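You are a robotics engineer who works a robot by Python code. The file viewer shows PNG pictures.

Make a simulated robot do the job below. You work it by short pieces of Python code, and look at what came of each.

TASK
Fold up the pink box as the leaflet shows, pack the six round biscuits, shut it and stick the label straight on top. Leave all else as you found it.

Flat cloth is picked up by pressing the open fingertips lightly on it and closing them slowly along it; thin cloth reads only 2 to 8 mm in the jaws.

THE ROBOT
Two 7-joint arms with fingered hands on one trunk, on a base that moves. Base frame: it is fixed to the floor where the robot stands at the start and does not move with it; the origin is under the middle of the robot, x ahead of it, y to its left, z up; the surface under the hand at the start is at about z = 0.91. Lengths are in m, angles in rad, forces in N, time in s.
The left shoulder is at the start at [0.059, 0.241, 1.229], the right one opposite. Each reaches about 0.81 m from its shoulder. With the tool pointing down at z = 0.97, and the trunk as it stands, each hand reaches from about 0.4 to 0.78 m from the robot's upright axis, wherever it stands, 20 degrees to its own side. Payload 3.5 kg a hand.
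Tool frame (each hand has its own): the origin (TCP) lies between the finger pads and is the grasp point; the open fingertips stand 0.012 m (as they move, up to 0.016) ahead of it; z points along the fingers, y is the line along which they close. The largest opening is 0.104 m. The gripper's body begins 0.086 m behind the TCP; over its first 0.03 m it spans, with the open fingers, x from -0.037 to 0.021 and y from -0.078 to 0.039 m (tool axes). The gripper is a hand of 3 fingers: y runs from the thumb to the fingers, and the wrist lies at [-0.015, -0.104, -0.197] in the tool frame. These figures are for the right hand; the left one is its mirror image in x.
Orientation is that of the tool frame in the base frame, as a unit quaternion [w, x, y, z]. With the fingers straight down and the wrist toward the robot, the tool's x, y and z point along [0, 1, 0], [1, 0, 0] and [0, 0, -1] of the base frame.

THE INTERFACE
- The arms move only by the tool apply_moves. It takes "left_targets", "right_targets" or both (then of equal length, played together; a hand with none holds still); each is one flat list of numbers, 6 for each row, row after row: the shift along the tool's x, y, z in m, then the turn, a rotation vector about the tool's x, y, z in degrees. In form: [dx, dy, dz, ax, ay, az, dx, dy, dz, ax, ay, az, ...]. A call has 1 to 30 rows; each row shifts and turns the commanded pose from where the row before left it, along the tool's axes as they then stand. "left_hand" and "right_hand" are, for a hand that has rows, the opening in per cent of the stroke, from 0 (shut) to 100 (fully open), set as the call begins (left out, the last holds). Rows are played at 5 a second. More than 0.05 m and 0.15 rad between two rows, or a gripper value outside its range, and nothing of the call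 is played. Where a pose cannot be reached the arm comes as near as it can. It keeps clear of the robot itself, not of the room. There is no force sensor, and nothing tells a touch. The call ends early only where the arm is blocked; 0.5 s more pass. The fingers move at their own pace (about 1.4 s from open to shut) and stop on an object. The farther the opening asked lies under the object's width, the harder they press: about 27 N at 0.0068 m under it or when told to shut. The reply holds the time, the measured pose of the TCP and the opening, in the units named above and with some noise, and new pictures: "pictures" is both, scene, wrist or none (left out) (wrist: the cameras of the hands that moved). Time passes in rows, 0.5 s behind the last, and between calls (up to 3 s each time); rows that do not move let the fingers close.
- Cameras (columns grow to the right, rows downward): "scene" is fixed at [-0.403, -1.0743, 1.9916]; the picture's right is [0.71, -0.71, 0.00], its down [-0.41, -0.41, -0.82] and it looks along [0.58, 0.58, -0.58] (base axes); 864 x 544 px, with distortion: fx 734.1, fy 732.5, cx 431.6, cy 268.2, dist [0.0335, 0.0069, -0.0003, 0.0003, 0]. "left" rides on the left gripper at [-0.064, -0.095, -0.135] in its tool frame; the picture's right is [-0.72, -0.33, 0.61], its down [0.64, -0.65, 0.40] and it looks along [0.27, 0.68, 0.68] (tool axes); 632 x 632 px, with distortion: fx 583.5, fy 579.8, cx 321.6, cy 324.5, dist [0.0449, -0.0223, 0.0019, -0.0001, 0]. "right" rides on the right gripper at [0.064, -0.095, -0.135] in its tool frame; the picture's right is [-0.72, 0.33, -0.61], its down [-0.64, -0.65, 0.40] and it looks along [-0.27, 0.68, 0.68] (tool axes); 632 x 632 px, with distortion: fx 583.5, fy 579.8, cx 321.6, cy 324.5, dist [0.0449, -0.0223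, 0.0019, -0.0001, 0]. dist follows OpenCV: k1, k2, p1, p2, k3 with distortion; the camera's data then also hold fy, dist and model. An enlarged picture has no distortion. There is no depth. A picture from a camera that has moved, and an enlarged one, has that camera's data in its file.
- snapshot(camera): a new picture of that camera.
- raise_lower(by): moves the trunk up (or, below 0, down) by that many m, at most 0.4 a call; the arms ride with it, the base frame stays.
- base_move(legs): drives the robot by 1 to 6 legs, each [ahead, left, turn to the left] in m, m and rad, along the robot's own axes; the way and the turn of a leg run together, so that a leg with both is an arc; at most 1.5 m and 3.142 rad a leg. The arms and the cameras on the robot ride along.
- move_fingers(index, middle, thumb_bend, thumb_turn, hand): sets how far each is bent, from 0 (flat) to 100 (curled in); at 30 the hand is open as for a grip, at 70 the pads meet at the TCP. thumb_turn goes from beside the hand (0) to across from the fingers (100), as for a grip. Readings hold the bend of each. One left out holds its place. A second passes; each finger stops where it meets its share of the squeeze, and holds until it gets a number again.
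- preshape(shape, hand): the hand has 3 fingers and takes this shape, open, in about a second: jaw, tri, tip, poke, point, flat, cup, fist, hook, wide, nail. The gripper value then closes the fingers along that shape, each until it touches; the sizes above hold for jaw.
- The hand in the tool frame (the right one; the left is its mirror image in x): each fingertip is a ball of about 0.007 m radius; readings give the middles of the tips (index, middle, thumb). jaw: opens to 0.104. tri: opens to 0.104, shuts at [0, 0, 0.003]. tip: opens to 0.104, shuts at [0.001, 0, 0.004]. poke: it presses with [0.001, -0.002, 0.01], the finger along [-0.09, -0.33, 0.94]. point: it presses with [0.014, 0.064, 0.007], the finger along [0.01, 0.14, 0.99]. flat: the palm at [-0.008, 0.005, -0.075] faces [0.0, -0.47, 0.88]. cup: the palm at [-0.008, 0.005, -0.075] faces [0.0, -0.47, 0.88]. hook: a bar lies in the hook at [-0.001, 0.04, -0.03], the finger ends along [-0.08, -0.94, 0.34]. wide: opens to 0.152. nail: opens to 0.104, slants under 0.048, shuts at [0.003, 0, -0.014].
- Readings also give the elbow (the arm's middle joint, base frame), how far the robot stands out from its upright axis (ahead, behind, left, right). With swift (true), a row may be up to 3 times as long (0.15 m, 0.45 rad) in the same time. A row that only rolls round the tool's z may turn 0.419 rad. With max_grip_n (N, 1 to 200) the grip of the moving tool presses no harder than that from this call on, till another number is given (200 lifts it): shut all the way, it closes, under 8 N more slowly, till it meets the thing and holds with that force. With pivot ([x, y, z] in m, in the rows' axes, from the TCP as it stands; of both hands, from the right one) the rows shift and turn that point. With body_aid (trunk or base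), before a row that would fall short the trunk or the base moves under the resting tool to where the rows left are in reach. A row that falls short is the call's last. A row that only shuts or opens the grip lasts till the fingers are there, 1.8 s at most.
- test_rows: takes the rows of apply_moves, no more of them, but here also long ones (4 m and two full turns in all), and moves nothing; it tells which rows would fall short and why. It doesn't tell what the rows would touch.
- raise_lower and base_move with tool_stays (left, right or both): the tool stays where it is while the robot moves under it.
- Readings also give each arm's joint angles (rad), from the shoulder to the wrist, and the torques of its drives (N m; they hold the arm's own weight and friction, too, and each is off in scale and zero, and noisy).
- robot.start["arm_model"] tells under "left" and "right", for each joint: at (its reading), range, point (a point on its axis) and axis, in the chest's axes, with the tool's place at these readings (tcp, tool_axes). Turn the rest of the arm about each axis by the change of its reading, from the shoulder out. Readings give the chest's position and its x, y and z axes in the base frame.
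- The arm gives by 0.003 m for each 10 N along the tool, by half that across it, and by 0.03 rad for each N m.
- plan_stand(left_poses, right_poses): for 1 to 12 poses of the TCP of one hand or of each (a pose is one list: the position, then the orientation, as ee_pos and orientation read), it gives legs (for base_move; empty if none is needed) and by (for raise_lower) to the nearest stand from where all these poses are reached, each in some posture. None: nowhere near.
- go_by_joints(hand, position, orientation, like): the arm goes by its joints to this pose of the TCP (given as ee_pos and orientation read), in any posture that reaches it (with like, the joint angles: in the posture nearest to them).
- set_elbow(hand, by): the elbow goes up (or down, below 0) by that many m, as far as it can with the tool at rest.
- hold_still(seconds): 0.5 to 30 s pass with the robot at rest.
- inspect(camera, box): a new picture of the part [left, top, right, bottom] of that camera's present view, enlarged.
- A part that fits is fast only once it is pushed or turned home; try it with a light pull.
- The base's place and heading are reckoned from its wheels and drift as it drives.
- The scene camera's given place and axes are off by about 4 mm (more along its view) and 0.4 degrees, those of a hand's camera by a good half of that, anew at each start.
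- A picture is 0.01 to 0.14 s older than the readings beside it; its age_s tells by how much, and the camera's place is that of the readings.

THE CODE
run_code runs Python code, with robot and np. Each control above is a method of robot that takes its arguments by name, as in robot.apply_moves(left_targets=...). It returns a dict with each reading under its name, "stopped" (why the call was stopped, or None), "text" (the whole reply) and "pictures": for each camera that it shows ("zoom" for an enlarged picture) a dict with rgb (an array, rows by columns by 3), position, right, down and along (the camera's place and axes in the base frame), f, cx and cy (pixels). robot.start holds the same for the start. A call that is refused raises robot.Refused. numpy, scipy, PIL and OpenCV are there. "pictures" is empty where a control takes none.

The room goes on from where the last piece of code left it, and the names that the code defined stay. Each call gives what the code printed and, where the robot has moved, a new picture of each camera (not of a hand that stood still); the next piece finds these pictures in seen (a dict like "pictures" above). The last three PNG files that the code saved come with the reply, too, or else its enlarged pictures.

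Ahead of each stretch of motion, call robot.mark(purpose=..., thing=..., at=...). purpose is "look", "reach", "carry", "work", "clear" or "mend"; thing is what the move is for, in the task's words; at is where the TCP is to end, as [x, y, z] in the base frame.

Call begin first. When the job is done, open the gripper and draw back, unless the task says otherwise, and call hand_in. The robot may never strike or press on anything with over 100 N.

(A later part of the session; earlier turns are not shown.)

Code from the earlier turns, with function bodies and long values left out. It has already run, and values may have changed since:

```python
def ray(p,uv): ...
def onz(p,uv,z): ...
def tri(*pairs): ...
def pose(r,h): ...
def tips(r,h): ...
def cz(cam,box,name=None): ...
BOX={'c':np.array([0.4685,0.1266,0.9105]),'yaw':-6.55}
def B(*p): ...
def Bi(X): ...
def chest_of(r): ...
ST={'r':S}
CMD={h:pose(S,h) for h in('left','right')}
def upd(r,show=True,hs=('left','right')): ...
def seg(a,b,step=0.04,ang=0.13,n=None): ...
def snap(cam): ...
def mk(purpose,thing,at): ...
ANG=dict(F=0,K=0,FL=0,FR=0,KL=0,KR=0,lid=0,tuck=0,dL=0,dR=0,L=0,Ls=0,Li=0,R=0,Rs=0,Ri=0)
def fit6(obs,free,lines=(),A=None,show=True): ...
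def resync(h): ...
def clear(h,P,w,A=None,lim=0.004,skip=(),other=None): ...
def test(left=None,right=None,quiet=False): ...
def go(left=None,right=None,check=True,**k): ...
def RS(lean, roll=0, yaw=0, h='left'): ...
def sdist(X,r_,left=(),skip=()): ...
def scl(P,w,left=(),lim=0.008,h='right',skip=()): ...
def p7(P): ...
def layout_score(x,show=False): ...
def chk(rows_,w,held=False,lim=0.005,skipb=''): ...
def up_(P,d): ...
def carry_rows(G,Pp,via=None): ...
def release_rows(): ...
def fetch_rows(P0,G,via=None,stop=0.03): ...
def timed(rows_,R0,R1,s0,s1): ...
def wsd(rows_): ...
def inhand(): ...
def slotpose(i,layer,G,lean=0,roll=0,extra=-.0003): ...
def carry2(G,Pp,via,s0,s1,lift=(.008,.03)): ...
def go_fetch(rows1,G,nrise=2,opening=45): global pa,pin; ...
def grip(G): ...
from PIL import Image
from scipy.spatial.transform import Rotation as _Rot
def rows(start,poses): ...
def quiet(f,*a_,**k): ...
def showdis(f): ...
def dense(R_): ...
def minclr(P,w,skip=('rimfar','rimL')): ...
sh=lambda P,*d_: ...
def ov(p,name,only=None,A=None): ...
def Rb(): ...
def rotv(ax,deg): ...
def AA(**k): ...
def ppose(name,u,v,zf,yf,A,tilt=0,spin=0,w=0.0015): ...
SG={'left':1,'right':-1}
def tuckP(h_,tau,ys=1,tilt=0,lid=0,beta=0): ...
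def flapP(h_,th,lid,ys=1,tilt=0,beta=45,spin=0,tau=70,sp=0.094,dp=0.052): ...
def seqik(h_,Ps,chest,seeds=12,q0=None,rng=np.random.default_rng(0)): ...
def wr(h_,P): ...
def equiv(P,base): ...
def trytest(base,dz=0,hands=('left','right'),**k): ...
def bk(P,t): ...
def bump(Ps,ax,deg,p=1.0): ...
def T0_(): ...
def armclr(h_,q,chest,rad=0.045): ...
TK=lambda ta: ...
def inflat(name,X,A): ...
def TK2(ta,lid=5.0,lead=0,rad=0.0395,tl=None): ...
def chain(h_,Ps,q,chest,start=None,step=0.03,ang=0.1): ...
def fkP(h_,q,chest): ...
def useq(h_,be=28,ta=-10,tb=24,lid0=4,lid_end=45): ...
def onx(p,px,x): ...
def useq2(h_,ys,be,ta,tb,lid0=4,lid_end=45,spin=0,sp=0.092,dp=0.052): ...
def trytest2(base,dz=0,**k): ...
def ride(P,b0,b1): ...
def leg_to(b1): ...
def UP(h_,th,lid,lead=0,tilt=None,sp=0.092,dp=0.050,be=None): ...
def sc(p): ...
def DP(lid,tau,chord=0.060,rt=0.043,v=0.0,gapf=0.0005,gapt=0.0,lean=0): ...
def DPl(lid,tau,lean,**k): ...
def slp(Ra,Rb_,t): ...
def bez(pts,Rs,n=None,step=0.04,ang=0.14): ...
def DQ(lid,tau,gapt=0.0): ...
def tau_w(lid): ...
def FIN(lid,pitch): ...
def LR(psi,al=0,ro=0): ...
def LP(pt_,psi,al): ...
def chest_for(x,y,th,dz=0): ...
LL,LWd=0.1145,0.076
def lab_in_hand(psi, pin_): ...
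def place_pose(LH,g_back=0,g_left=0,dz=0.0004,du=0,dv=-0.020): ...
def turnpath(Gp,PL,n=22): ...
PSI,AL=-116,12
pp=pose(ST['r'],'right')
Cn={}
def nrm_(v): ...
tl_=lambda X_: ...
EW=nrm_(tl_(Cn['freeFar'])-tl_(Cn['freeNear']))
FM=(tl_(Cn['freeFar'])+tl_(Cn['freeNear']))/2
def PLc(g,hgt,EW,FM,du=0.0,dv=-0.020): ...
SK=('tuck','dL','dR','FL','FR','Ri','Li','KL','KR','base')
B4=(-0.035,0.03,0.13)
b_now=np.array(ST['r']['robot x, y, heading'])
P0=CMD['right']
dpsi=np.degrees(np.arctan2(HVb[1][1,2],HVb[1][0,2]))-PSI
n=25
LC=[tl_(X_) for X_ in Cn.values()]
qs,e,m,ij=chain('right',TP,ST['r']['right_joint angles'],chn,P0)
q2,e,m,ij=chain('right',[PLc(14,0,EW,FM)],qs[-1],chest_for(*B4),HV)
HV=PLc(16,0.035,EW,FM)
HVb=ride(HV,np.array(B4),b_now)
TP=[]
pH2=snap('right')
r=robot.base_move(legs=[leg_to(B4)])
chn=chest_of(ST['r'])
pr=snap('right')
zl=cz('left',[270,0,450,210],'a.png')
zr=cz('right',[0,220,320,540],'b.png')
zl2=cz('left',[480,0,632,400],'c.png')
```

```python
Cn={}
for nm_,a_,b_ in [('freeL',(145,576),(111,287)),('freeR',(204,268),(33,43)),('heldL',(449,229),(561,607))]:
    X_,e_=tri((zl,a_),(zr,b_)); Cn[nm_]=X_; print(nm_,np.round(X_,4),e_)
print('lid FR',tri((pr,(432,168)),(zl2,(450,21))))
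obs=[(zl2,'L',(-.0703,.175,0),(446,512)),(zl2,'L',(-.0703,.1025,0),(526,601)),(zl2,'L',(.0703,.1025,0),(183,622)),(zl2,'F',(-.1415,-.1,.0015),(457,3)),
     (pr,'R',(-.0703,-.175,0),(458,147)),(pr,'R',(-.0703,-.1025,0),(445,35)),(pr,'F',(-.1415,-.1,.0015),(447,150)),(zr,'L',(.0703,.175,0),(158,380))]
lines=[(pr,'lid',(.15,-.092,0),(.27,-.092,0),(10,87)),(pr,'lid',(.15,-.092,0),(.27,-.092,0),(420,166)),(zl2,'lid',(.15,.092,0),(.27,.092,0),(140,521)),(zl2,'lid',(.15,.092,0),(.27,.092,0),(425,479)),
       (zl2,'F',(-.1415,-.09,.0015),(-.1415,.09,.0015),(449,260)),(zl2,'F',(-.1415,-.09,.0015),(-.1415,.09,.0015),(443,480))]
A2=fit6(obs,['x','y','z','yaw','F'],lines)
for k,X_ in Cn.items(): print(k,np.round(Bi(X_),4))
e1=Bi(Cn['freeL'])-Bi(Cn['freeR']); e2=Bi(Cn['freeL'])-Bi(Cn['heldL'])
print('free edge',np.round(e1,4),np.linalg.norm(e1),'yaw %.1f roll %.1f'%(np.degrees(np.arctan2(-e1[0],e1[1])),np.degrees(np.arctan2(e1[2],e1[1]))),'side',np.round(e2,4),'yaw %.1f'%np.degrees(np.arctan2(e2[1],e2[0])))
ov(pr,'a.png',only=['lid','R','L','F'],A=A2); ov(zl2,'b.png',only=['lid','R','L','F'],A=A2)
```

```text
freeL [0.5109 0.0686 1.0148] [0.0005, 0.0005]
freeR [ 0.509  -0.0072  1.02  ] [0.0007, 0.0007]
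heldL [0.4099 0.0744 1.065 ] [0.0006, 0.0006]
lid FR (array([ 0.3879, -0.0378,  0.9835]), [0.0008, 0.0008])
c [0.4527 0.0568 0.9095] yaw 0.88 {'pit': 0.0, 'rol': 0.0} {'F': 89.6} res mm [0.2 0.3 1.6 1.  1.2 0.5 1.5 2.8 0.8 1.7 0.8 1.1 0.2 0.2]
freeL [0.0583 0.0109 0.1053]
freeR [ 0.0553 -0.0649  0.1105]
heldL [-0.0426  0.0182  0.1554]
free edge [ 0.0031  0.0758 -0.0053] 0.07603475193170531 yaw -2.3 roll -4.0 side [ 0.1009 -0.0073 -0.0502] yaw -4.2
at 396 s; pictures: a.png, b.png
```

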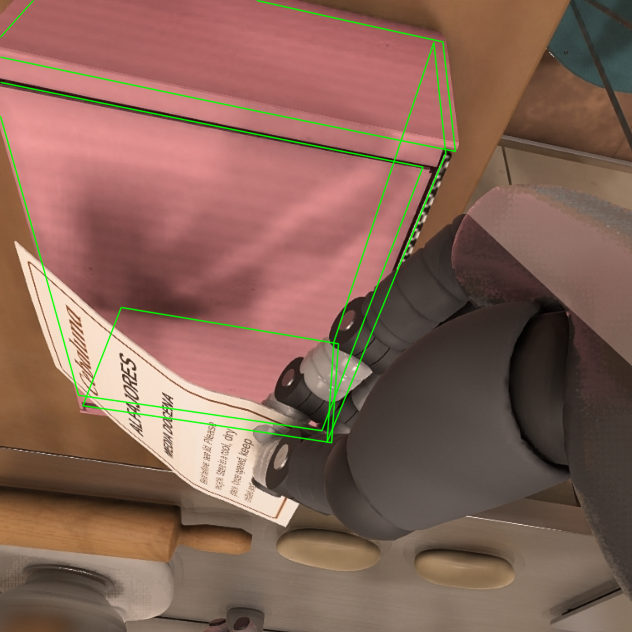

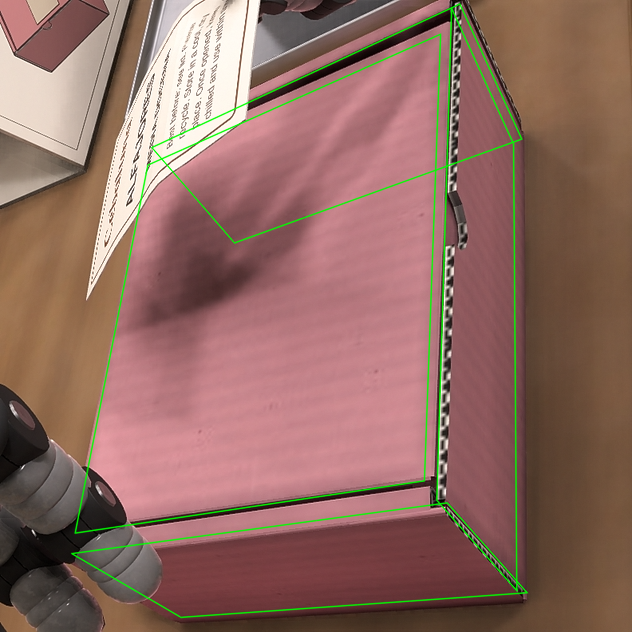

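```python
BOX['c'][2]=0.9095; ANG.update(F=89.6)
pp=pose(ST['r'],'right'); tl_=lambda X_: pp[1].T@(X_-pp[0])
EW=nrm_(tl_(Cn['freeL'])-tl_(Cn['freeR'])); FM=(tl_(Cn['freeL'])+tl_(Cn['freeR']))/2; print(EW,FM)
for g in (13,16): P_=PLc(g,0,EW,FM); print(g,np.round(P_[0],4),np.round(P_[1][:,2],2),clear('right',P_,0.0,ANG,lim=0.015,skip=SK))
GG=15
H1=PLc(GG,0.009,EW,FM)
def PIN(u,hgt,v=-0.020,yaw=0):
    R_=RS(0,0,yaw,'left'); return (B(u,v,0.0762+0.007+hgt)-R_@np.array([0,0,.0036]),R_)
HL=PIN(0.040,0.032)
pL=bez([CMD['left'][0],(.46,.15,1.085),(.495,.05,1.07),HL[0]],[CMD['left'][1],HL[1]],step=0.035)
pR=[CMD['right']]*(len(pL)-4)+seg(CMD['right'],H1,n=4)
print([x for x in [clear('left',a_,0.036,ANG,lim=0.015,other=('right',b_,0.0)) for a_,b_ in zip(pL,pR)] if x],clear('left',PIN(.04,0),0.036,ANG,lim=0.003,skip=SK,other=('right',PLc(GG,0,EW,FM),0.0)))
test(left=pL+[PIN(.04,0)],right=pR+[PLc(GG,0,EW,FM)])
r=go(left=pL,right=pR,lh=36,rh=0,max_grip_n=9)
print(r['left_fingertips'],r['right_fingertips'])
pl=snap('left'); pr=snap('right')
```

```text
[-0.4179  0.1277  0.8995] [0.0821 0.0192 0.0634]
13 [0.4158 0.0111 1.0245] [0.42 0.91 0.02] F/iMCP 0; lid/iPIP 1; R/iMCP -1; Rs/iMCP -1
16 [0.4179 0.0111 1.0294] [ 0.42  0.91 -0.  ] F/iMCP 6; lid/iPIP 7; R/iMCP 5; Rs/iPIP 5
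[] lid/itip 0
8 every row is in reach
left p [0.4918 0.0379 1.0284] dev mm [-1.2  0.4  0.1] deg [0.2 0.  0. ] w 0.0375 q [ 1.41  0.05 -1.26  0.93  1.7  -1.24 -0.92] tq [16.12, -0.79, 4.86, 2.33, 0.41, 0.35, 0.11]
right p [0.4173 0.0116 1.0362] dev mm [ 0.1  0.5 -0.6] deg [-0.3 -0.1 -0. ] w 0.0002 q [ 1.82  0.9  -2.29  2.12 -2.13  0.07  0.7 ] tq [13.49, -1.24, 3.95, 0.62, 0.0, -0.68, -0.15]
[[-0.0058, 0.0261, 0.0037], [0.0112, 0.0254, 0.0045], [0.0003, -0.0256, 0.0039]] [[0.0071, 0.0036, 0.0037], [-0.011, 0.0035, 0.0039], [-0.0007, -0.0078, 0.0027]]
at 399 s; pictures: scene, right, left
```

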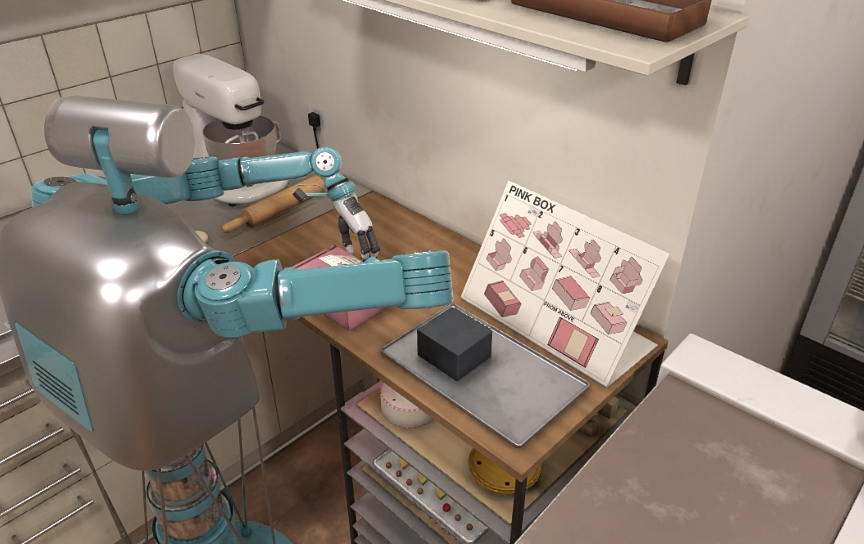

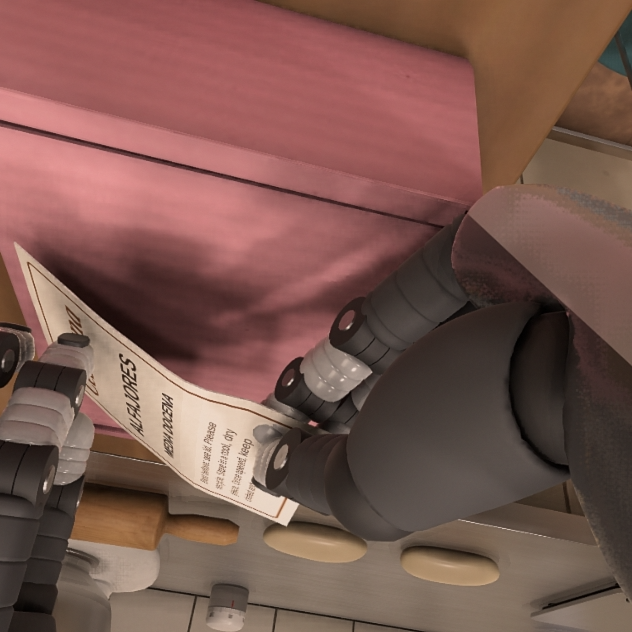

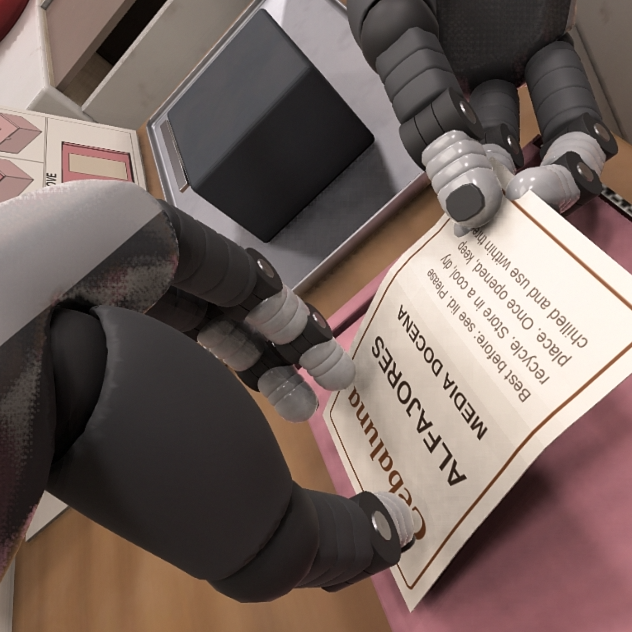

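```python
zl=cz('left',[290,400,470,632],'a.png'); zr=cz('right',[0,200,120,360],'b.png')
XR,e_=tri((pl,(323,418)),(pr,(15,242))); print('freeR',np.round(Bi(XR),4),e_)
XL,e_=tri((pl,(411,611)),(pr,(56,368))); print('freeL',np.round(Bi(XL),4),e_)
pp=pose(ST['r'],'right'); print('pred mid',np.round(Bi(pp[0]+pp[1]@FM),4),'pred EW',np.round(Rb().T@pp[1]@EW,3))
e1=Bi(XL)-Bi(XR); print(np.linalg.norm(e1),'yaw %.1f roll %.1f'%(np.degrees(np.arctan2(-e1[0],e1[1])),np.degrees(np.arctan2(e1[2],e1[1]))))
print('back edge',[np.round(Bi(onz(pl,px,0.9852)),4) for px in [(310,428),(350,521),(396,630)]])
print('right seam',[np.round(Bi(onz(pr,px,0.9845)),4) for px in [(2,125),(220,175),(440,228)]])
print('label long edges (left cam, by the width axis):',np.round(Bi(tri((pl,(530,192)),(pl,(530,192)))[0]),3) if False else '')
```

```text
freeR [ 0.058  -0.0551  0.0836] [0.002, 0.002]
freeL [0.0566 0.0209 0.0846] [0.0023, 0.0023]
pred mid [ 0.0574 -0.0198  0.0849] pred EW [ 0.001  1.    -0.005]
0.07606445651385374 yaw 1.1 roll 0.7
back edge [array([ 0.067 , -0.0606,  0.0757]), array([ 0.0662, -0.0174,  0.0757]), array([0.0657, 0.0207, 0.0757])]
right seam [array([ 0.0593, -0.0914,  0.075 ]), array([ 0.0018, -0.0924,  0.075 ]), array([-0.0621, -0.0923,  0.075 ])]
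label long edges (left cam, by the width axis):
at 399 s; pictures: a.png, b.png
```

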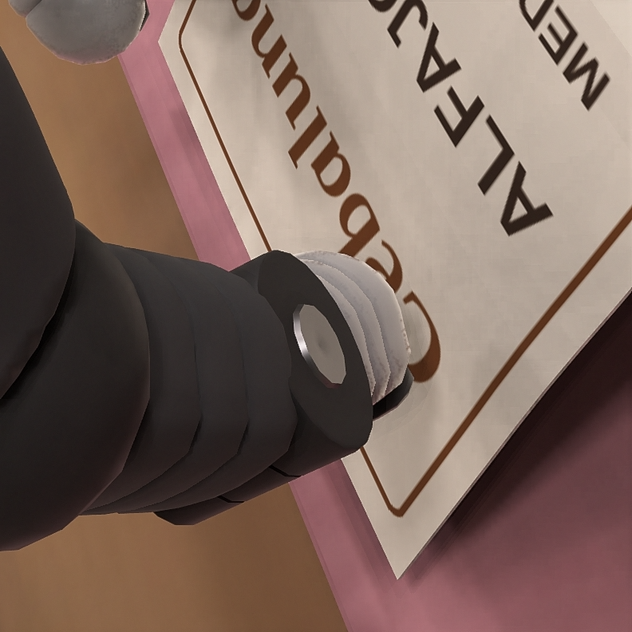

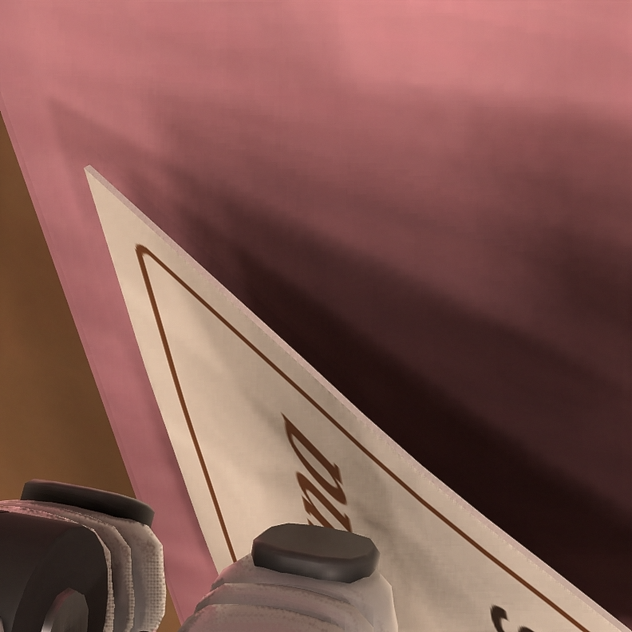

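```python
for hh in (0.083,0.085,0.087):
    z_=0.9095+hh
    a_=[Bi(onz(zl,px,z_)) for px in [(159,38),(397,579)]]; b_=[Bi(onz(zl,px,0.9852)) for px in [(118,58),(348,630)]]
    c_=[Bi(onz(zr,px,z_)) for px in [(85,168),(217,570)]]; d_=[Bi(onz(zr,px,0.9852)) for px in [(2,115),(182,625)]]
    yw=lambda q: np.degrees(np.arctan2(-(q[1][0]-q[0][0]),q[1][1]-q[0][1]))
    print(hh,'L: label',np.round(a_,4)[:,:2].tolist(),'%.1f'%yw(a_),'edge u %.4f yaw %.1f'%(np.mean(b_,0)[0],yw(b_)),'| R: label',np.round(c_,4)[:,:2].tolist(),'%.1f'%yw(c_),'edge u %.4f yaw %.1f'%(np.mean(d_,0)[0],yw(d_)))
```

```text
0.083 L: label [[0.0555, -0.0565], [0.0553, 0.0211]] 0.2 edge u 0.0669 yaw -0.3 | R: label [[0.0612, -0.0529], [0.0606, 0.0073]] 0.5 edge u 0.0716 yaw 0.2
0.085 L: label [[0.0545, -0.0549], [0.0543, 0.0218]] 0.2 edge u 0.0669 yaw -0.3 | R: label [[0.0599, -0.0556], [0.0593, 0.0036]] 0.5 edge u 0.0716 yaw 0.2
0.087 L: label [[0.0536, -0.0534], [0.0533, 0.0224]] 0.2 edge u 0.0669 yaw -0.3 | R: label [[0.0585, -0.0582], [0.058, -0.0]] 0.5 edge u 0.0716 yaw 0.2
at 399 s; pictures: none, as the robot has not moved
```

```python
Hc=CMD['right']; c_=Hc[0]+Hc[1]@FM
def RP(du,dz,dv=-0.001,yaw=-0.4):
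    M=rotv((0,0,1),yaw); return (c_+M@(Hc[0]-c_)+Rb()@np.array([du,dv,dz]),M@Hc[1])
pR=[RP(0,-.004),RP(0,-.008),RP(.0005,-.0095),RP(.0015,-.0105),RP(.0025,-.011),RP(.003,-.011)]
pL=[PIN(.046,.026),PIN(.048,.019),PIN(.048,.012),PIN(.0465,.006),PIN(.0455,.001),PIN(.045,-.0015)]
print(clear('right',pR[-1],0.0,ANG,lim=0.015,skip=SK))
mk('work','label',pL[-1][0])
r=go(left=pL,right=pR,lh=36,rh=0,max_grip_n=9)
print([np.round(Bi(X_),4) for X_ in tips(ST['r'],'left')],r['right_fingertips'])
pl=snap('left'); pr=snap('right'); zr=cz('right',[0,180,200,460],'a.png')
```

```text
F/mPIP 2; lid/iPIP 3; R/iMCP 1; Rs/iPIP 1
left p [0.4977 0.0361 0.9978] dev mm [-0.3 -1.4  3. ] deg [-0.2 -0.1  0. ] w 0.0381 q [ 1.36  0.01 -1.26  0.83  1.69 -1.21 -1.01] tq [13.34, -0.96, 2.63, 2.17, -0.02, 0.03, 0.06]
right p [0.4199 0.011  1.0259] dev mm [-0.1  0.2  0.1] deg [-0.3  0.   0.4] w 0.0002 q [ 1.78  0.89 -2.28  2.09 -2.13  0.05  0.68] tq [13.99, -0.93, 4.18, 1.16, -0.11, -0.8, -0.24]
[array([ 0.0381, -0.0466,  0.0839]), array([ 0.0559, -0.0468,  0.0839]), array([0.0449, 0.0042, 0.0843])] [[0.0071, 0.0036, 0.0037], [-0.011, 0.0035, 0.0039], [-0.0007, -0.0078, 0.0027]]
at 400 s; pictures: scene, right, left, a.png
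```

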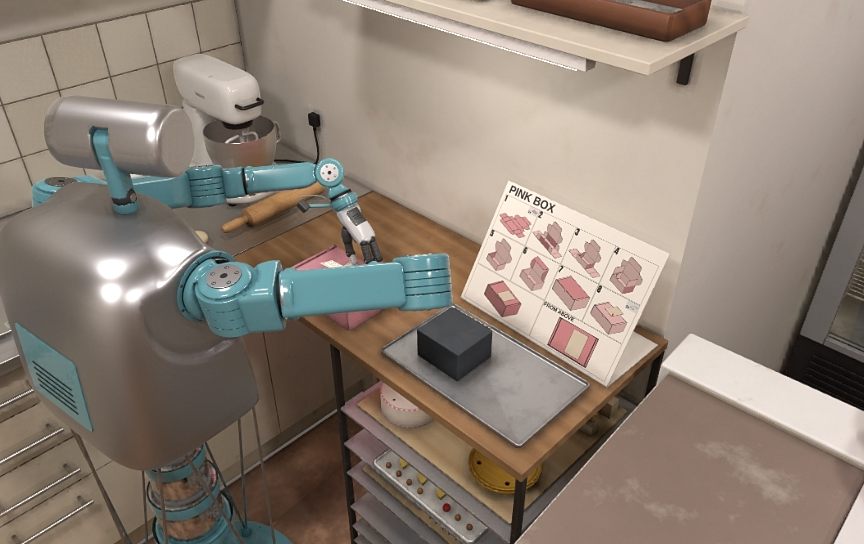

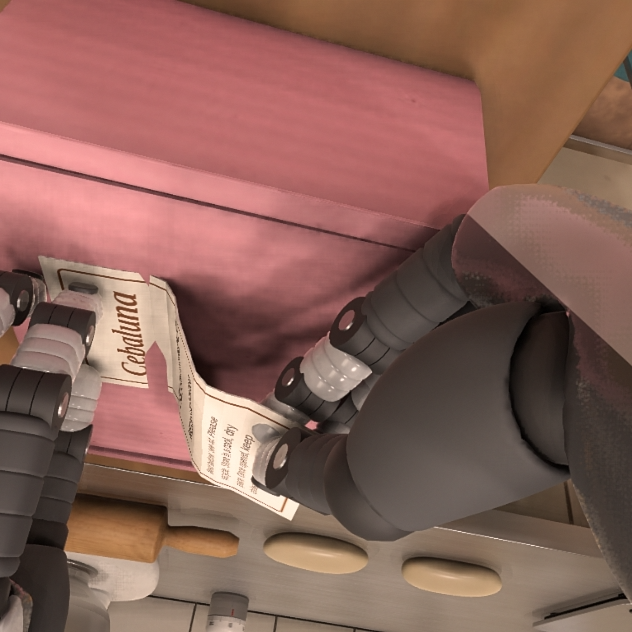

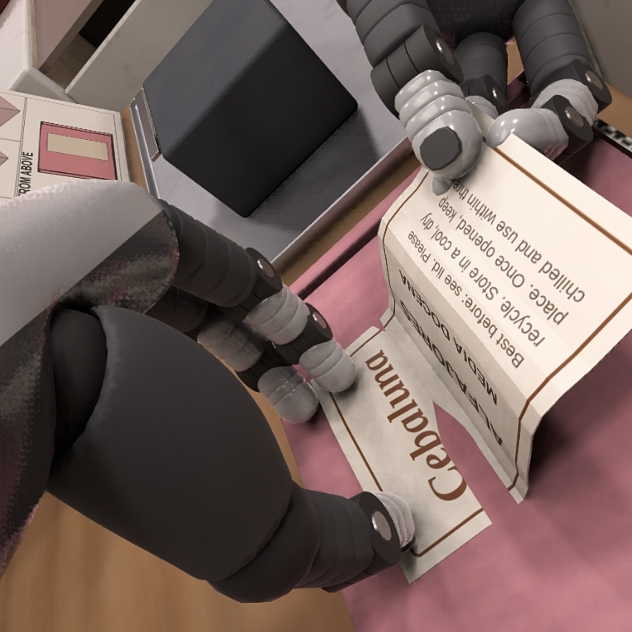

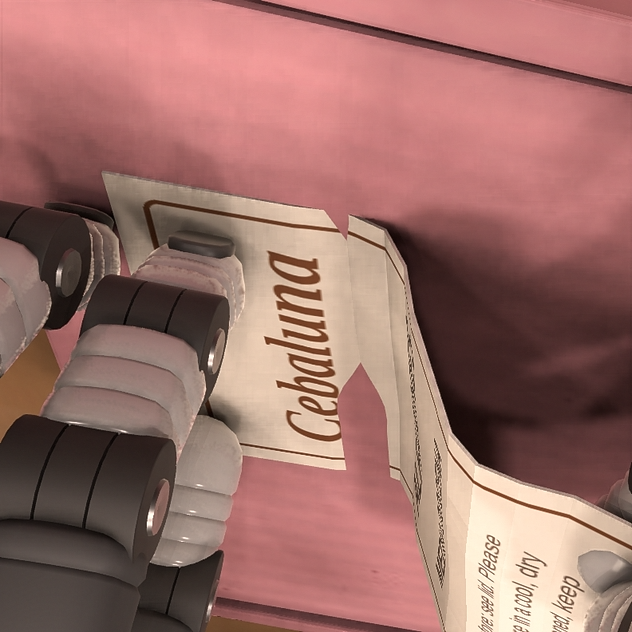

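```python
zl=cz('left',[300,300,560,620],'a.png')
ZL=0.9860
print('R cam: corner',np.round(Bi(onz(zr,(103,171),ZL)),4),'right edge',np.round(Bi(onz(zr,(325,209),ZL)),4),'left edge',np.round(Bi(onz(zr,(240,460),ZL)),4),np.round(Bi(onz(zr,(344,470),ZL)),4))
print('L cam: corner',np.round(Bi(onz(pl,(411,583),ZL)),4),'left edge',np.round(Bi(onz(pl,(491,524),ZL)),4),'free edge',np.round(Bi(onz(pl,(322,405),ZL)),4),'right edge',np.round(Bi(onz(pl,(374,326),ZL)),4),'back edge',[np.round(Bi(onz(pl,px,0.9852)),4) for px in [(284,425),(352,628)]])
print(ST['r']['right_joint torques'])
```

```text
R cam: corner [ 0.0539 -0.0572  0.0765] right edge [ 0.0241 -0.0593  0.0765] left edge [0.0428 0.0206 0.0765] [0.0237 0.0166 0.0765]
L cam: corner [0.0473 0.0205 0.0765] left edge [0.0207 0.0197 0.0765] free edge [ 0.0503 -0.0437  0.0765] right edge [ 0.0205 -0.0555  0.0765] back edge [array([ 0.0674, -0.0484,  0.0757]), array([0.0691, 0.021 , 0.0757])]
[13.99, -0.93, 4.18, 1.16, -0.11, -0.8, -0.24]
at 400 s; pictures: a.png
```

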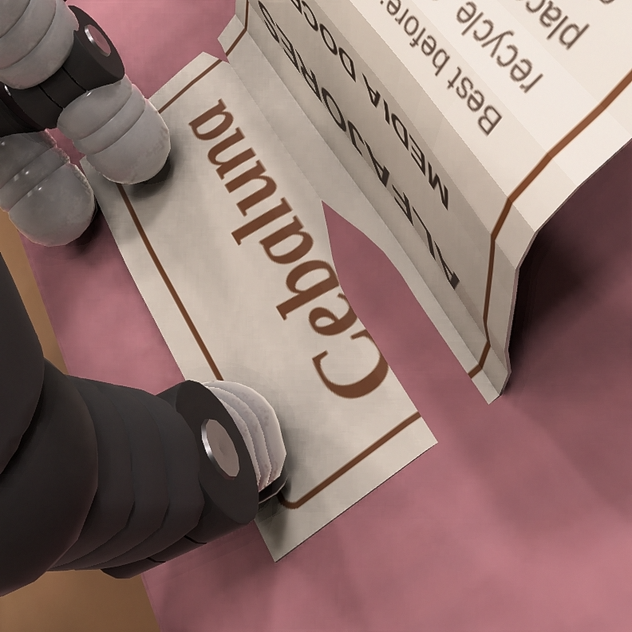

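```python
zl3=cz('left',[270,380,450,632],'a.png'); zr3=cz('right',[0,130,240,330],'b.png')
```

```text
at 400 s; pictures: a.png, b.png
```

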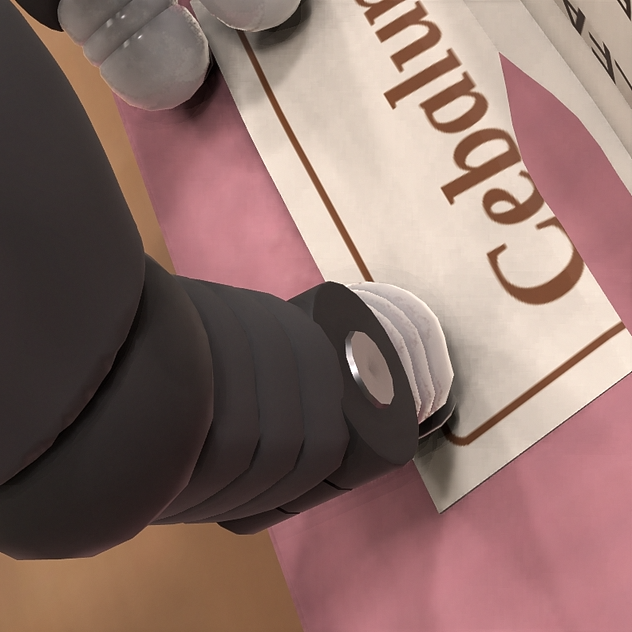

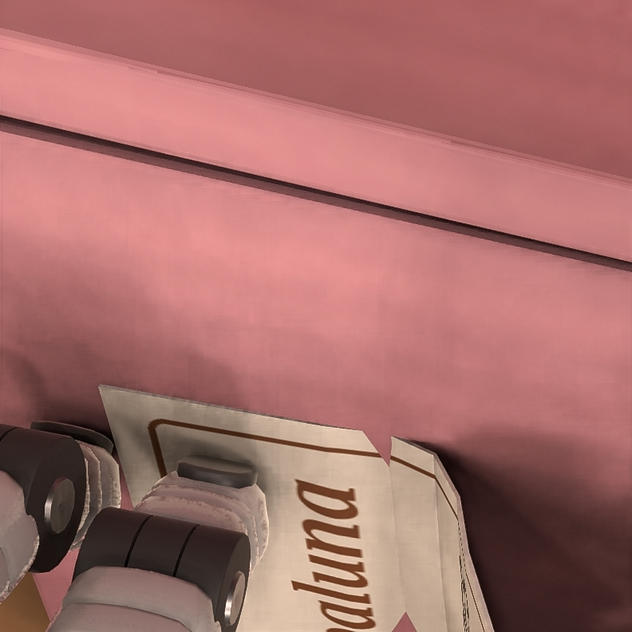

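```python
def ln(p,pxs,z_):
    q=np.array([Bi(onz(p,px,z_))[:2] for px in pxs]); d_=q[-1]-q[0]; a_=np.degrees(np.arctan2(d_[1],d_[0])); return np.round(q,4).tolist(),round((a_+45)%90-45,1)
print('L free edge',ln(zl3,[(213,55),(325,281),(440,513)],ZL))
print('L back edge',ln(zl3,[(116,100),(176,273),(303,630)],0.9852))
print('L left edge',ln(zl3,[(440,513),(630,373)],ZL))
print('R right edge',ln(zr3,[(99,385),(200,403),(360,431)],ZL))
print('R free edge',ln(zr3,[(99,385),(135,515)],ZL))
print('R seam',ln(zr3,[(2,131),(630,271)],0.9850))
```

```text
L free edge ([[0.0507, -0.0456], [0.0491, -0.0087], [0.0478, 0.0205]], np.float64(2.6))
L back edge ([[0.0678, -0.0514], [0.0682, -0.0228], [0.0685, 0.0221]], np.float64(-0.5))
L left edge ([[0.0478, 0.0205], [0.0225, 0.0198]], np.float64(1.7))
R right edge ([[0.0541, -0.057], [0.0427, -0.0577], [0.0245, -0.0589]], np.float64(3.7))
R free edge ([[0.0541, -0.057], [0.054, -0.0316]], np.float64(0.2))
R seam ([[0.0574, -0.0922], [-0.0033, -0.0929]], np.float64(0.7))
at 400 s; pictures: none, as the robot has not moved
```

```python
mk('mend','label',PIN(.041,.010)[0])
r=go(left=[PIN(.045,.003),PIN(.043,.010)],lh=36)
pl=snap('left'); pr=snap('right'); zl3=cz('left',[270,330,560,632],'a.png'); zr3=cz('right',[0,200,300,530],'b.png')
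```

```text
left p [0.4947 0.0383 1.0062] dev mm [-1.3  0.8 -0.1] deg [0.1 0.  0. ] w 0.0383 q [ 1.37  0.02 -1.26  0.87  1.69 -1.22 -0.98] tq [16.36, -1.93, 4.68, 2.25, 0.51, 0.26, 0.02]
at 401 s; pictures: scene, left, a.png, b.png
```

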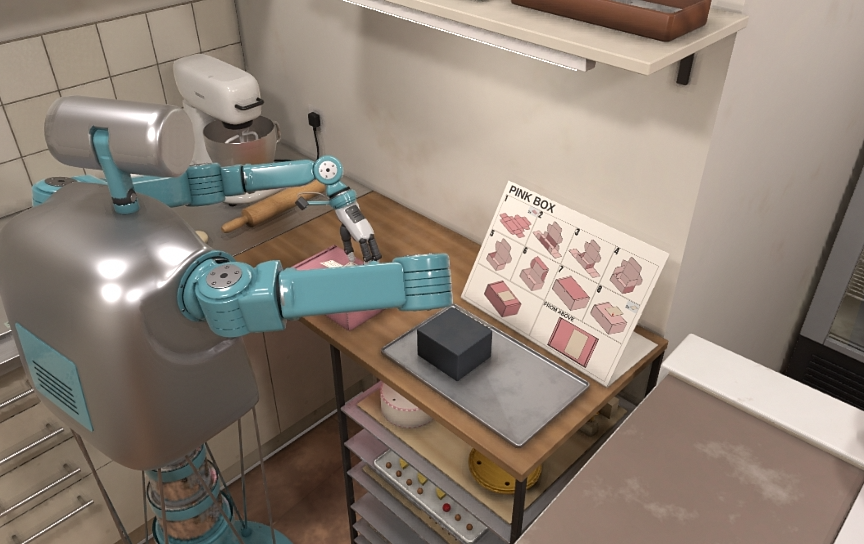

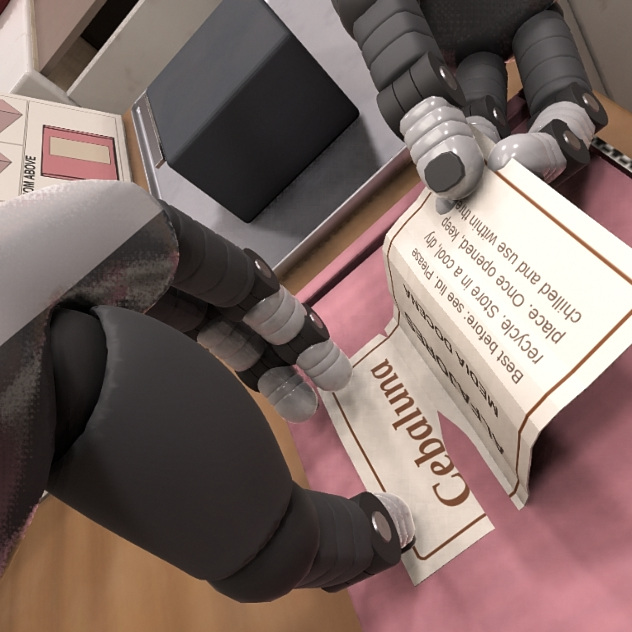

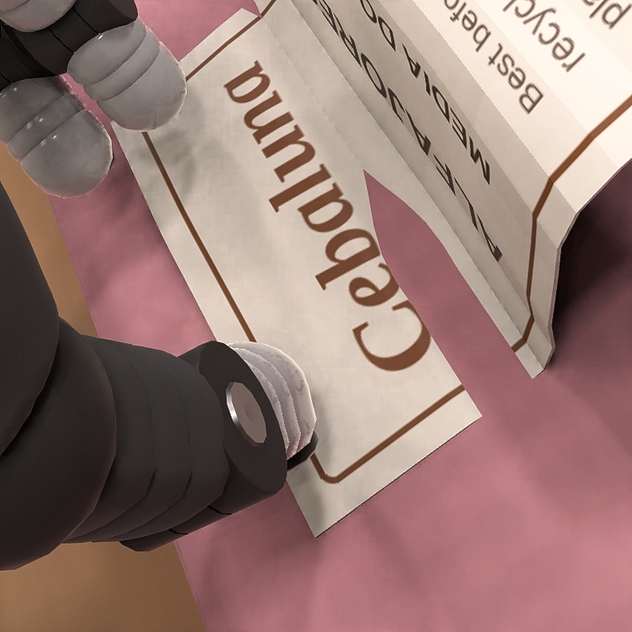

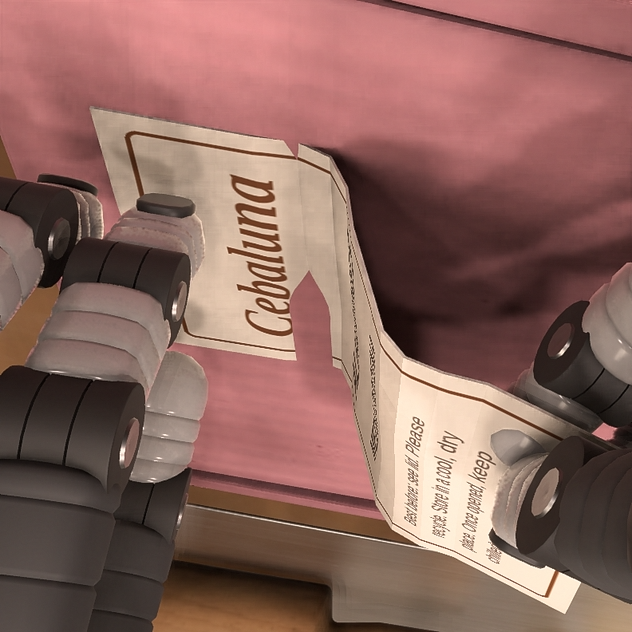

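```python
P0=CMD['right']
oR=[sh(P0,-.003,-.008,.001),sh(P0,-.007,-.022,.003),sh(P0,-.010,-.042,.008),sh(P0,-.012,-.07,.018),sh(P0,-.012,-.10,.034),sh(P0,-.010,-.125,.05)]
print([clear('right',P_,0.0,ANG,lim=0.008,skip=SK)+scl(P_,0.0,lim=0.03,skip=('label',))[1] for P_ in oR])
qs,e,m,ij=chain('right',oR,ST['r']['right_joint angles'],chn,P0); print(e,m,np.round(qs[-1],2),armclr('right',qs[-1],chn)); test(right=oR)
mk('clear','label',oR[-1][0])
r=robot.move_fingers(thumb_bend=55,hand='right'); upd(r,False); print(r['right_fingertips'])
p_rel=snap('left'); Image.fromarray(p_rel['rgb']).save('a.png')
r=go(right=oR)
pl=snap('left'); Image.fromarray(pl['rgb']).save('b.png')
```

```text
['F/mPIP 4; lid/iPIP 4; R/iPIP 3; Rs/iPIP 3', 'F/mPIP 8; R/iPIP 7; Rs/iPIP 6', '', '', '', '']
0.04621748165627572 0.0 [ 2.02  1.23 -2.57  2.15 -2.86 -0.18  1.23] ('disp', 104, array([ 0.19, -0.47,  1.3 ]), array([ 0.33, -0.28,  1.13]))
6 every row is in reach
[[0.0071, 0.0036, 0.0037], [-0.011, 0.0035, 0.0039], [-0.001, -0.0266, 0.0031]]
right p [ 0.4088 -0.1131  1.076 ] dev mm [-1.2  1.1  0.2] deg [-0.1 -0.3  0.3] w 0.0165 q [ 0.99  1.43 -1.22  2.15 -1.08  0.6  -0.58] tq [8.41, 5.99, 4.35, 0.96, 0.25, -0.47, -0.13]
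at 406 s; pictures: scene, right, a.png, b.png
```

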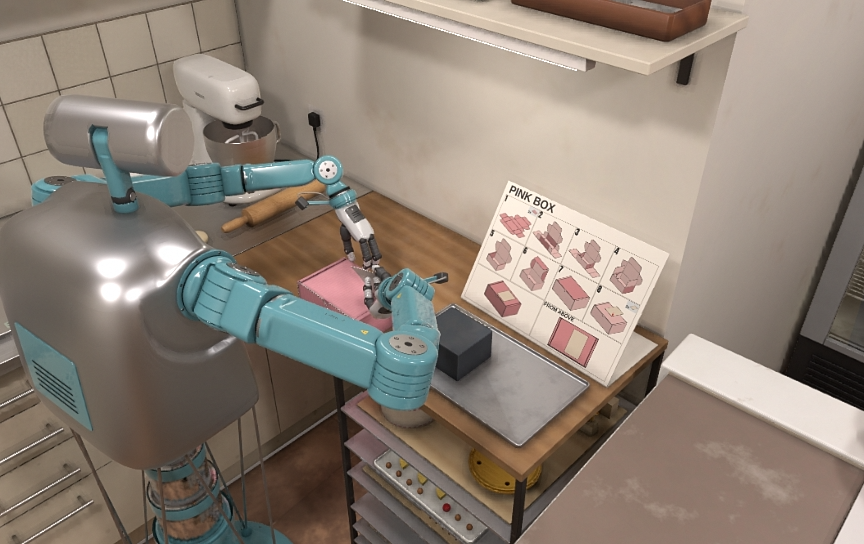

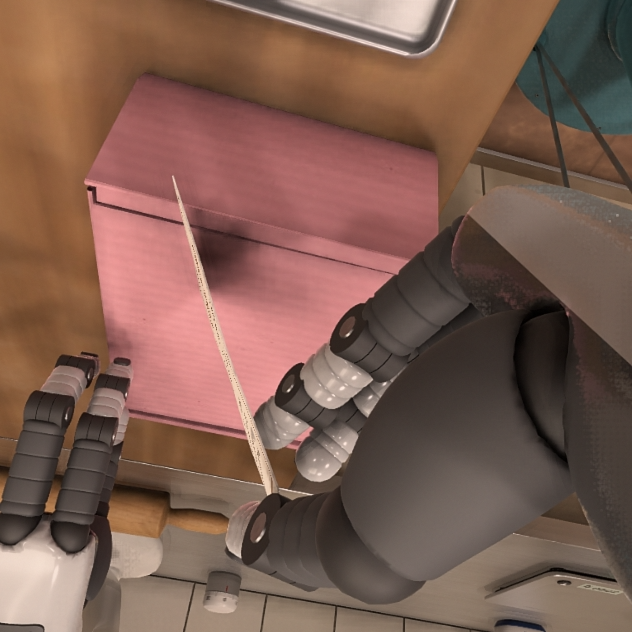

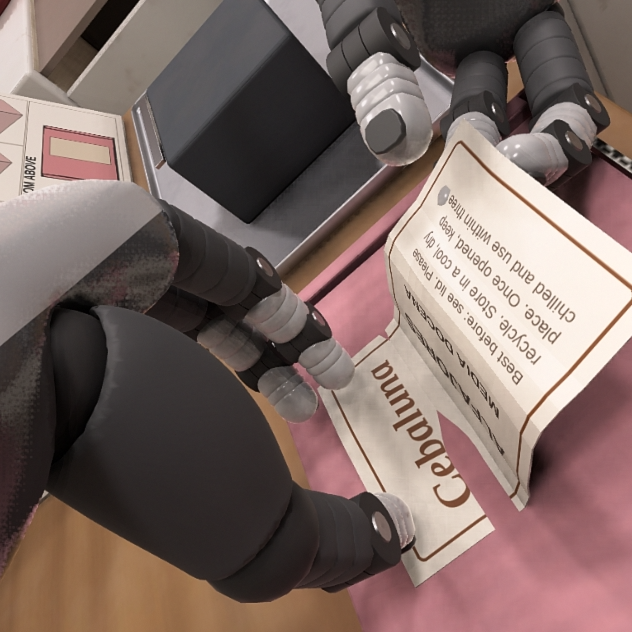

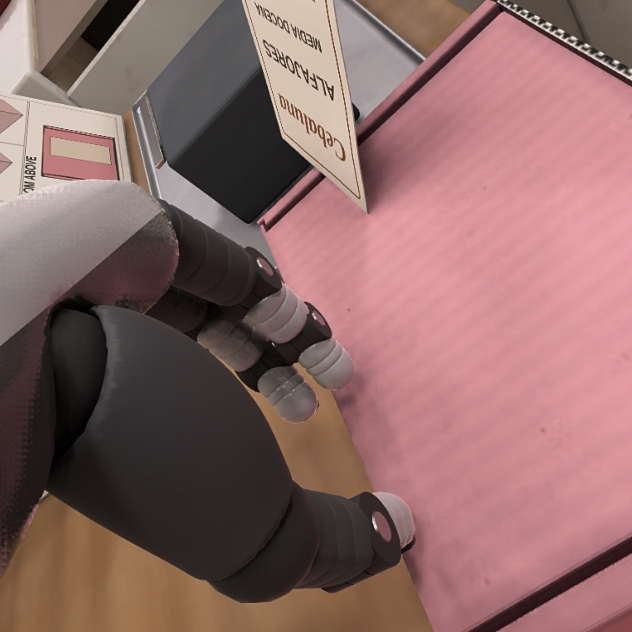

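```python
pl=snap('left'); pr=snap('right')
zr=cz('right',[150,330,400,580],'a.png'); zs=cz('scene',[285,225,425,345],'b.png'); zl=cz('left',[200,0,440,240],'c.png')
print(ST['r']['text'])
```

```text
clock: 405.6
left_ee_pos: [0.4948, 0.0383, 1.0064]
left_orientation: [-0.001, 1.0, 0.008, 0.0]
left_grip_width: 0.0383
left_shape: jaw
left_bend: [56.0, 56.0, 55.0, 100.0]
left_fingertips: [[-0.0066, 0.0258, 0.004], [0.0112, 0.0254, 0.0045], [0.0002, -0.0268, 0.0034]]
left_joint angles: [1.368, 0.021, -1.26, 0.86, 1.686, -1.222, -0.981]
left_joint torques: [16.49, -1.41, 4.68, 2.51, 0.45, 0.24, 0.14]
left_elbow: [0.2741, 0.2897, 1.2057]
right_ee_pos: [0.4088, -0.1131, 1.076]
right_orientation: [0.706, -0.66, 0.25, -0.054]
right_grip_width: 0.0165
right_shape: fingers
right_bend: [70.0, 71.0, 58.0, 100.0]
right_fingertips: [[0.0076, 0.0017, 0.0041], [-0.011, 0.0035, 0.0039], [-0.0019, -0.0277, 0.0031]]
right_joint angles: [0.986, 1.428, -1.218, 2.152, -1.079, 0.597, -0.581]
right_joint torques: [8.41, 5.99, 4.35, 0.96, 0.25, -0.47, -0.13]
right_elbow: [0.1433, -0.4843, 1.2442]
right joints allow a turn about the tool's z of: [5.061, -0.349]
trunk travel left (down, up): [-0.373, 0.381]
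robot x, y, heading: [-0.0346, 0.0269, 0.127]
stands out: [0.608, 0.24, 0.301, 0.602]
chest position: [-0.0091, 0.0338, 1.2798]
chest axes: [[0.9886, 0.1296, -0.0763], [-0.13, 0.9915, -0.0001], [0.0756, 0.01, 0.9971]]
at 406 s; pictures: a.png, b.png, c.png
```

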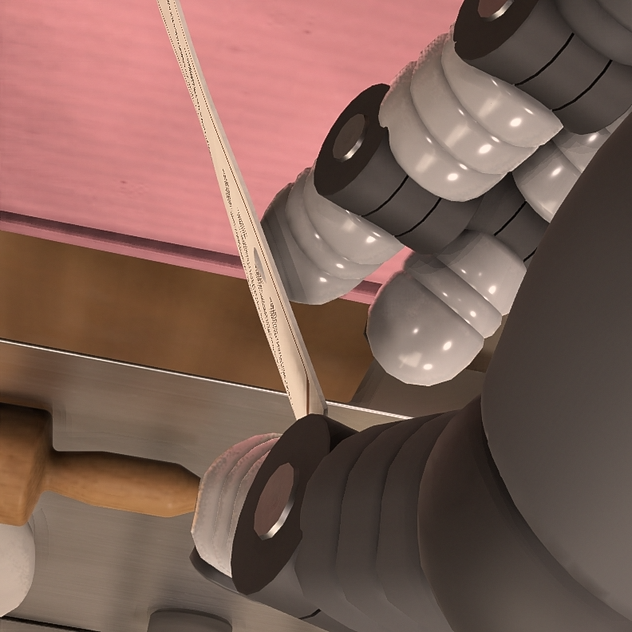

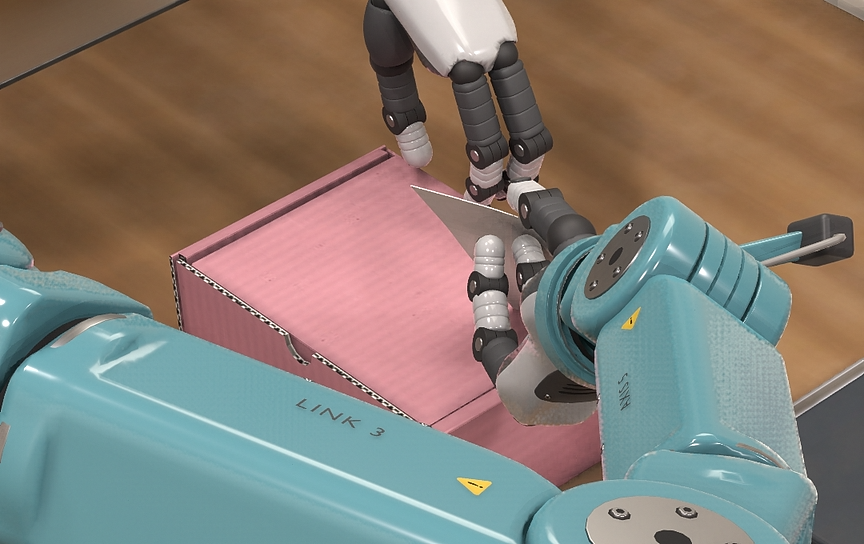

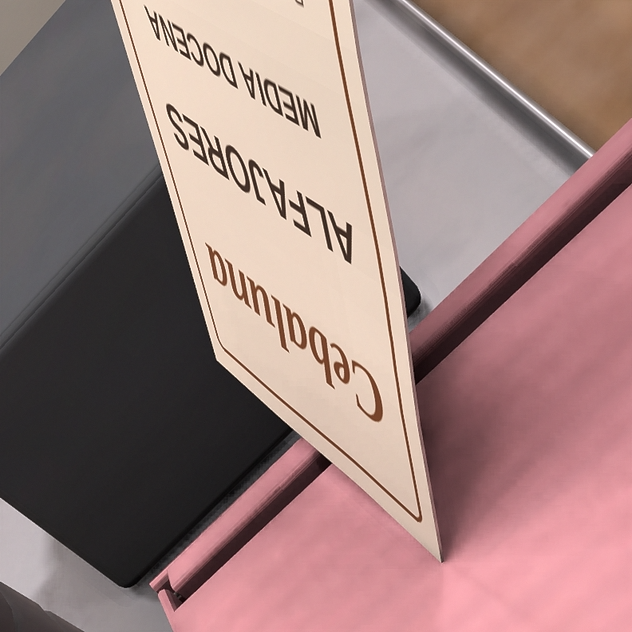

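```python
from scipy.optimize import least_squares
S_=sc(zs)
obs=[(pr,'R',(.0703,-.175,0),(87,181)),(pr,'R',(.0703,-.1025,0),(143,73)),(pr,'R',(-.0703,-.1025,0),(437,152)),(zl,'R',(.0703,-.175,0),(149,583)),
     (S_,'L',(.0703,.175,0),(383,146)),(S_,'L',(-.0703,.175,0),(171,257))]
lines=[(pr,'lid',(.15,-.092,0),(.27,-.092,0),(100,205)),(pr,'lid',(.15,-.092,0),(.27,-.092,0),(390,272)),(pl,'lid',(.15,.092,0),(.27,.092,0),(625,541)),(pl,'lid',(.15,.092,0),(.27,.092,0),(475,628))]
A2=fit6(obs,['x','y','yaw'],lines)
def fitlab(obs,lines,x0,extra=None):
    def mk_(x): return x[:3],_Rot.from_rotvec(x[3:]).as_matrix()
    def f(x):
        c,R=mk_(x); out=[]
        for p,(i,j),px in obs:
            X=c+R@np.array([i*LL/2,j*LWd/2,0]); o,d=ray(p,px); out+=list(((X-o)-d*((X-o)@d))*1000)
        for p,a1,a2,px in lines:
            X=c+R@np.array([a1[0]*LL/2,a1[1]*LWd/2,0]); Y=c+R@np.array([a2[0]*LL/2,a2[1]*LWd/2,0]); o,d=ray(p,px); out.append(1000*(X-o)@nrm_(np.cross(d,Y-X)))
        return np.array(out)
    s_=least_squares(f,x0); print('res',np.round(s_.fun,1)); return mk_(s_.x)
# label frame: +x toward the free end, +y toward its left side, z = printed face
x0=np.r_[0.44,-0.08,1.03,_Rot.from_matrix(rotv((0,0,1),40)@rotv((0,1,0),65)).as_rotvec()]
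lc,lR=fitlab([(zl,(1,1),(442,562)),(zl,(1,-1),(216,358)),(pr,(1,-1),(174,177)),(S_,(-1,1),(410,186))],[(zl,(1,1),(-1,1),(353,2)),(zl,(1,-1),(-1,-1),(110,2)),(pr,(1,-1),(-1,-1),(247,415))],x0)
print(lc,lR)
for ij in [(1,1),(1,-1),(-1,1),(-1,-1)]:
    X_=lc+lR@np.array([ij[0]*LL/2,ij[1]*LWd/2,0]); print(ij,np.round(X_,4),np.round(Bi(X_),4))
pp=pose(ST['r'],'right')
for X_ in tips(ST['r'],'right'): print('tip in label',np.round(lR.T@(X_-lc),4))
print('label axes in tool',np.round(pp[1].T@lR,2).T)
```

```text
c [ 0.4333 -0.      0.9095] yaw -0.80 {'pit': 0.0, 'rol': 0.0} {} res mm [1.5 0.6 1.2 3.2 0.8 0.9 0.5 2.  1.7 1.7]
res [-0.5  0.2 -0.4  1.8  0.1  0.3 -1.2 -0.7 -1.  -0.8  1.1  0.6 -0.8 -1.4 -1.4]
[ 0.4337 -0.0889  1.0404] [[ 0.4523 -0.1765  0.8742]
 [-0.0586  0.9722  0.2266]
 [-0.8899 -0.1537  0.4294]]
(1, 1) [ 0.4529 -0.0553  0.9837] [ 0.0203 -0.055   0.0742]
(1, -1) [ 0.4663 -0.1292  0.9953] [ 0.0348 -0.1287  0.0858]
(-1, 1) [ 0.4011 -0.0486  1.0856] [-0.0315 -0.0491  0.1761]
(-1, -1) [ 0.4145 -0.1225  1.0972] [-0.0171 -0.1228  0.1877]
tip in label [-0.0346 -0.0246 -0.0065]
tip in label [-0.0457 -0.0148 -0.0178]
tip in label [-0.0626 -0.0297  0.0056]
label axes in tool [[ 0.67  0.73  0.14]
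 [-0.51  0.31  0.8 ]
 [ 0.55 -0.61  0.58]]
at 406 s; pictures: none, as the robot has not moved
```

```python
mk('mend','label',CMD['right'][0])
r=go(right=[CMD['right']],rh=0,max_grip_n=5)
print(r['right_fingertips'])
pl=snap('left'); pr=snap('right'); Image.fromarray(pl['rgb']).save('a.png'); zs=cz('scene',[285,225,425,345],'b.png')
```

```text
right p [ 0.4088 -0.113   1.0759] dev mm [-1.2  1.2  0.1] deg [ 0.  -0.2  0.4] w 0.0 q [ 0.98  1.43 -1.22  2.15 -1.08  0.6  -0.58] tq [8.47, 5.98, 4.3, 1.24, 0.23, -0.47, -0.11]
[[0.0053, -0.0025, 0.0022], [-0.011, 0.0035, 0.0039], [0.0006, -0.0147, 0.004]]
at 406 s; pictures: scene, right, a.png, b.png
```

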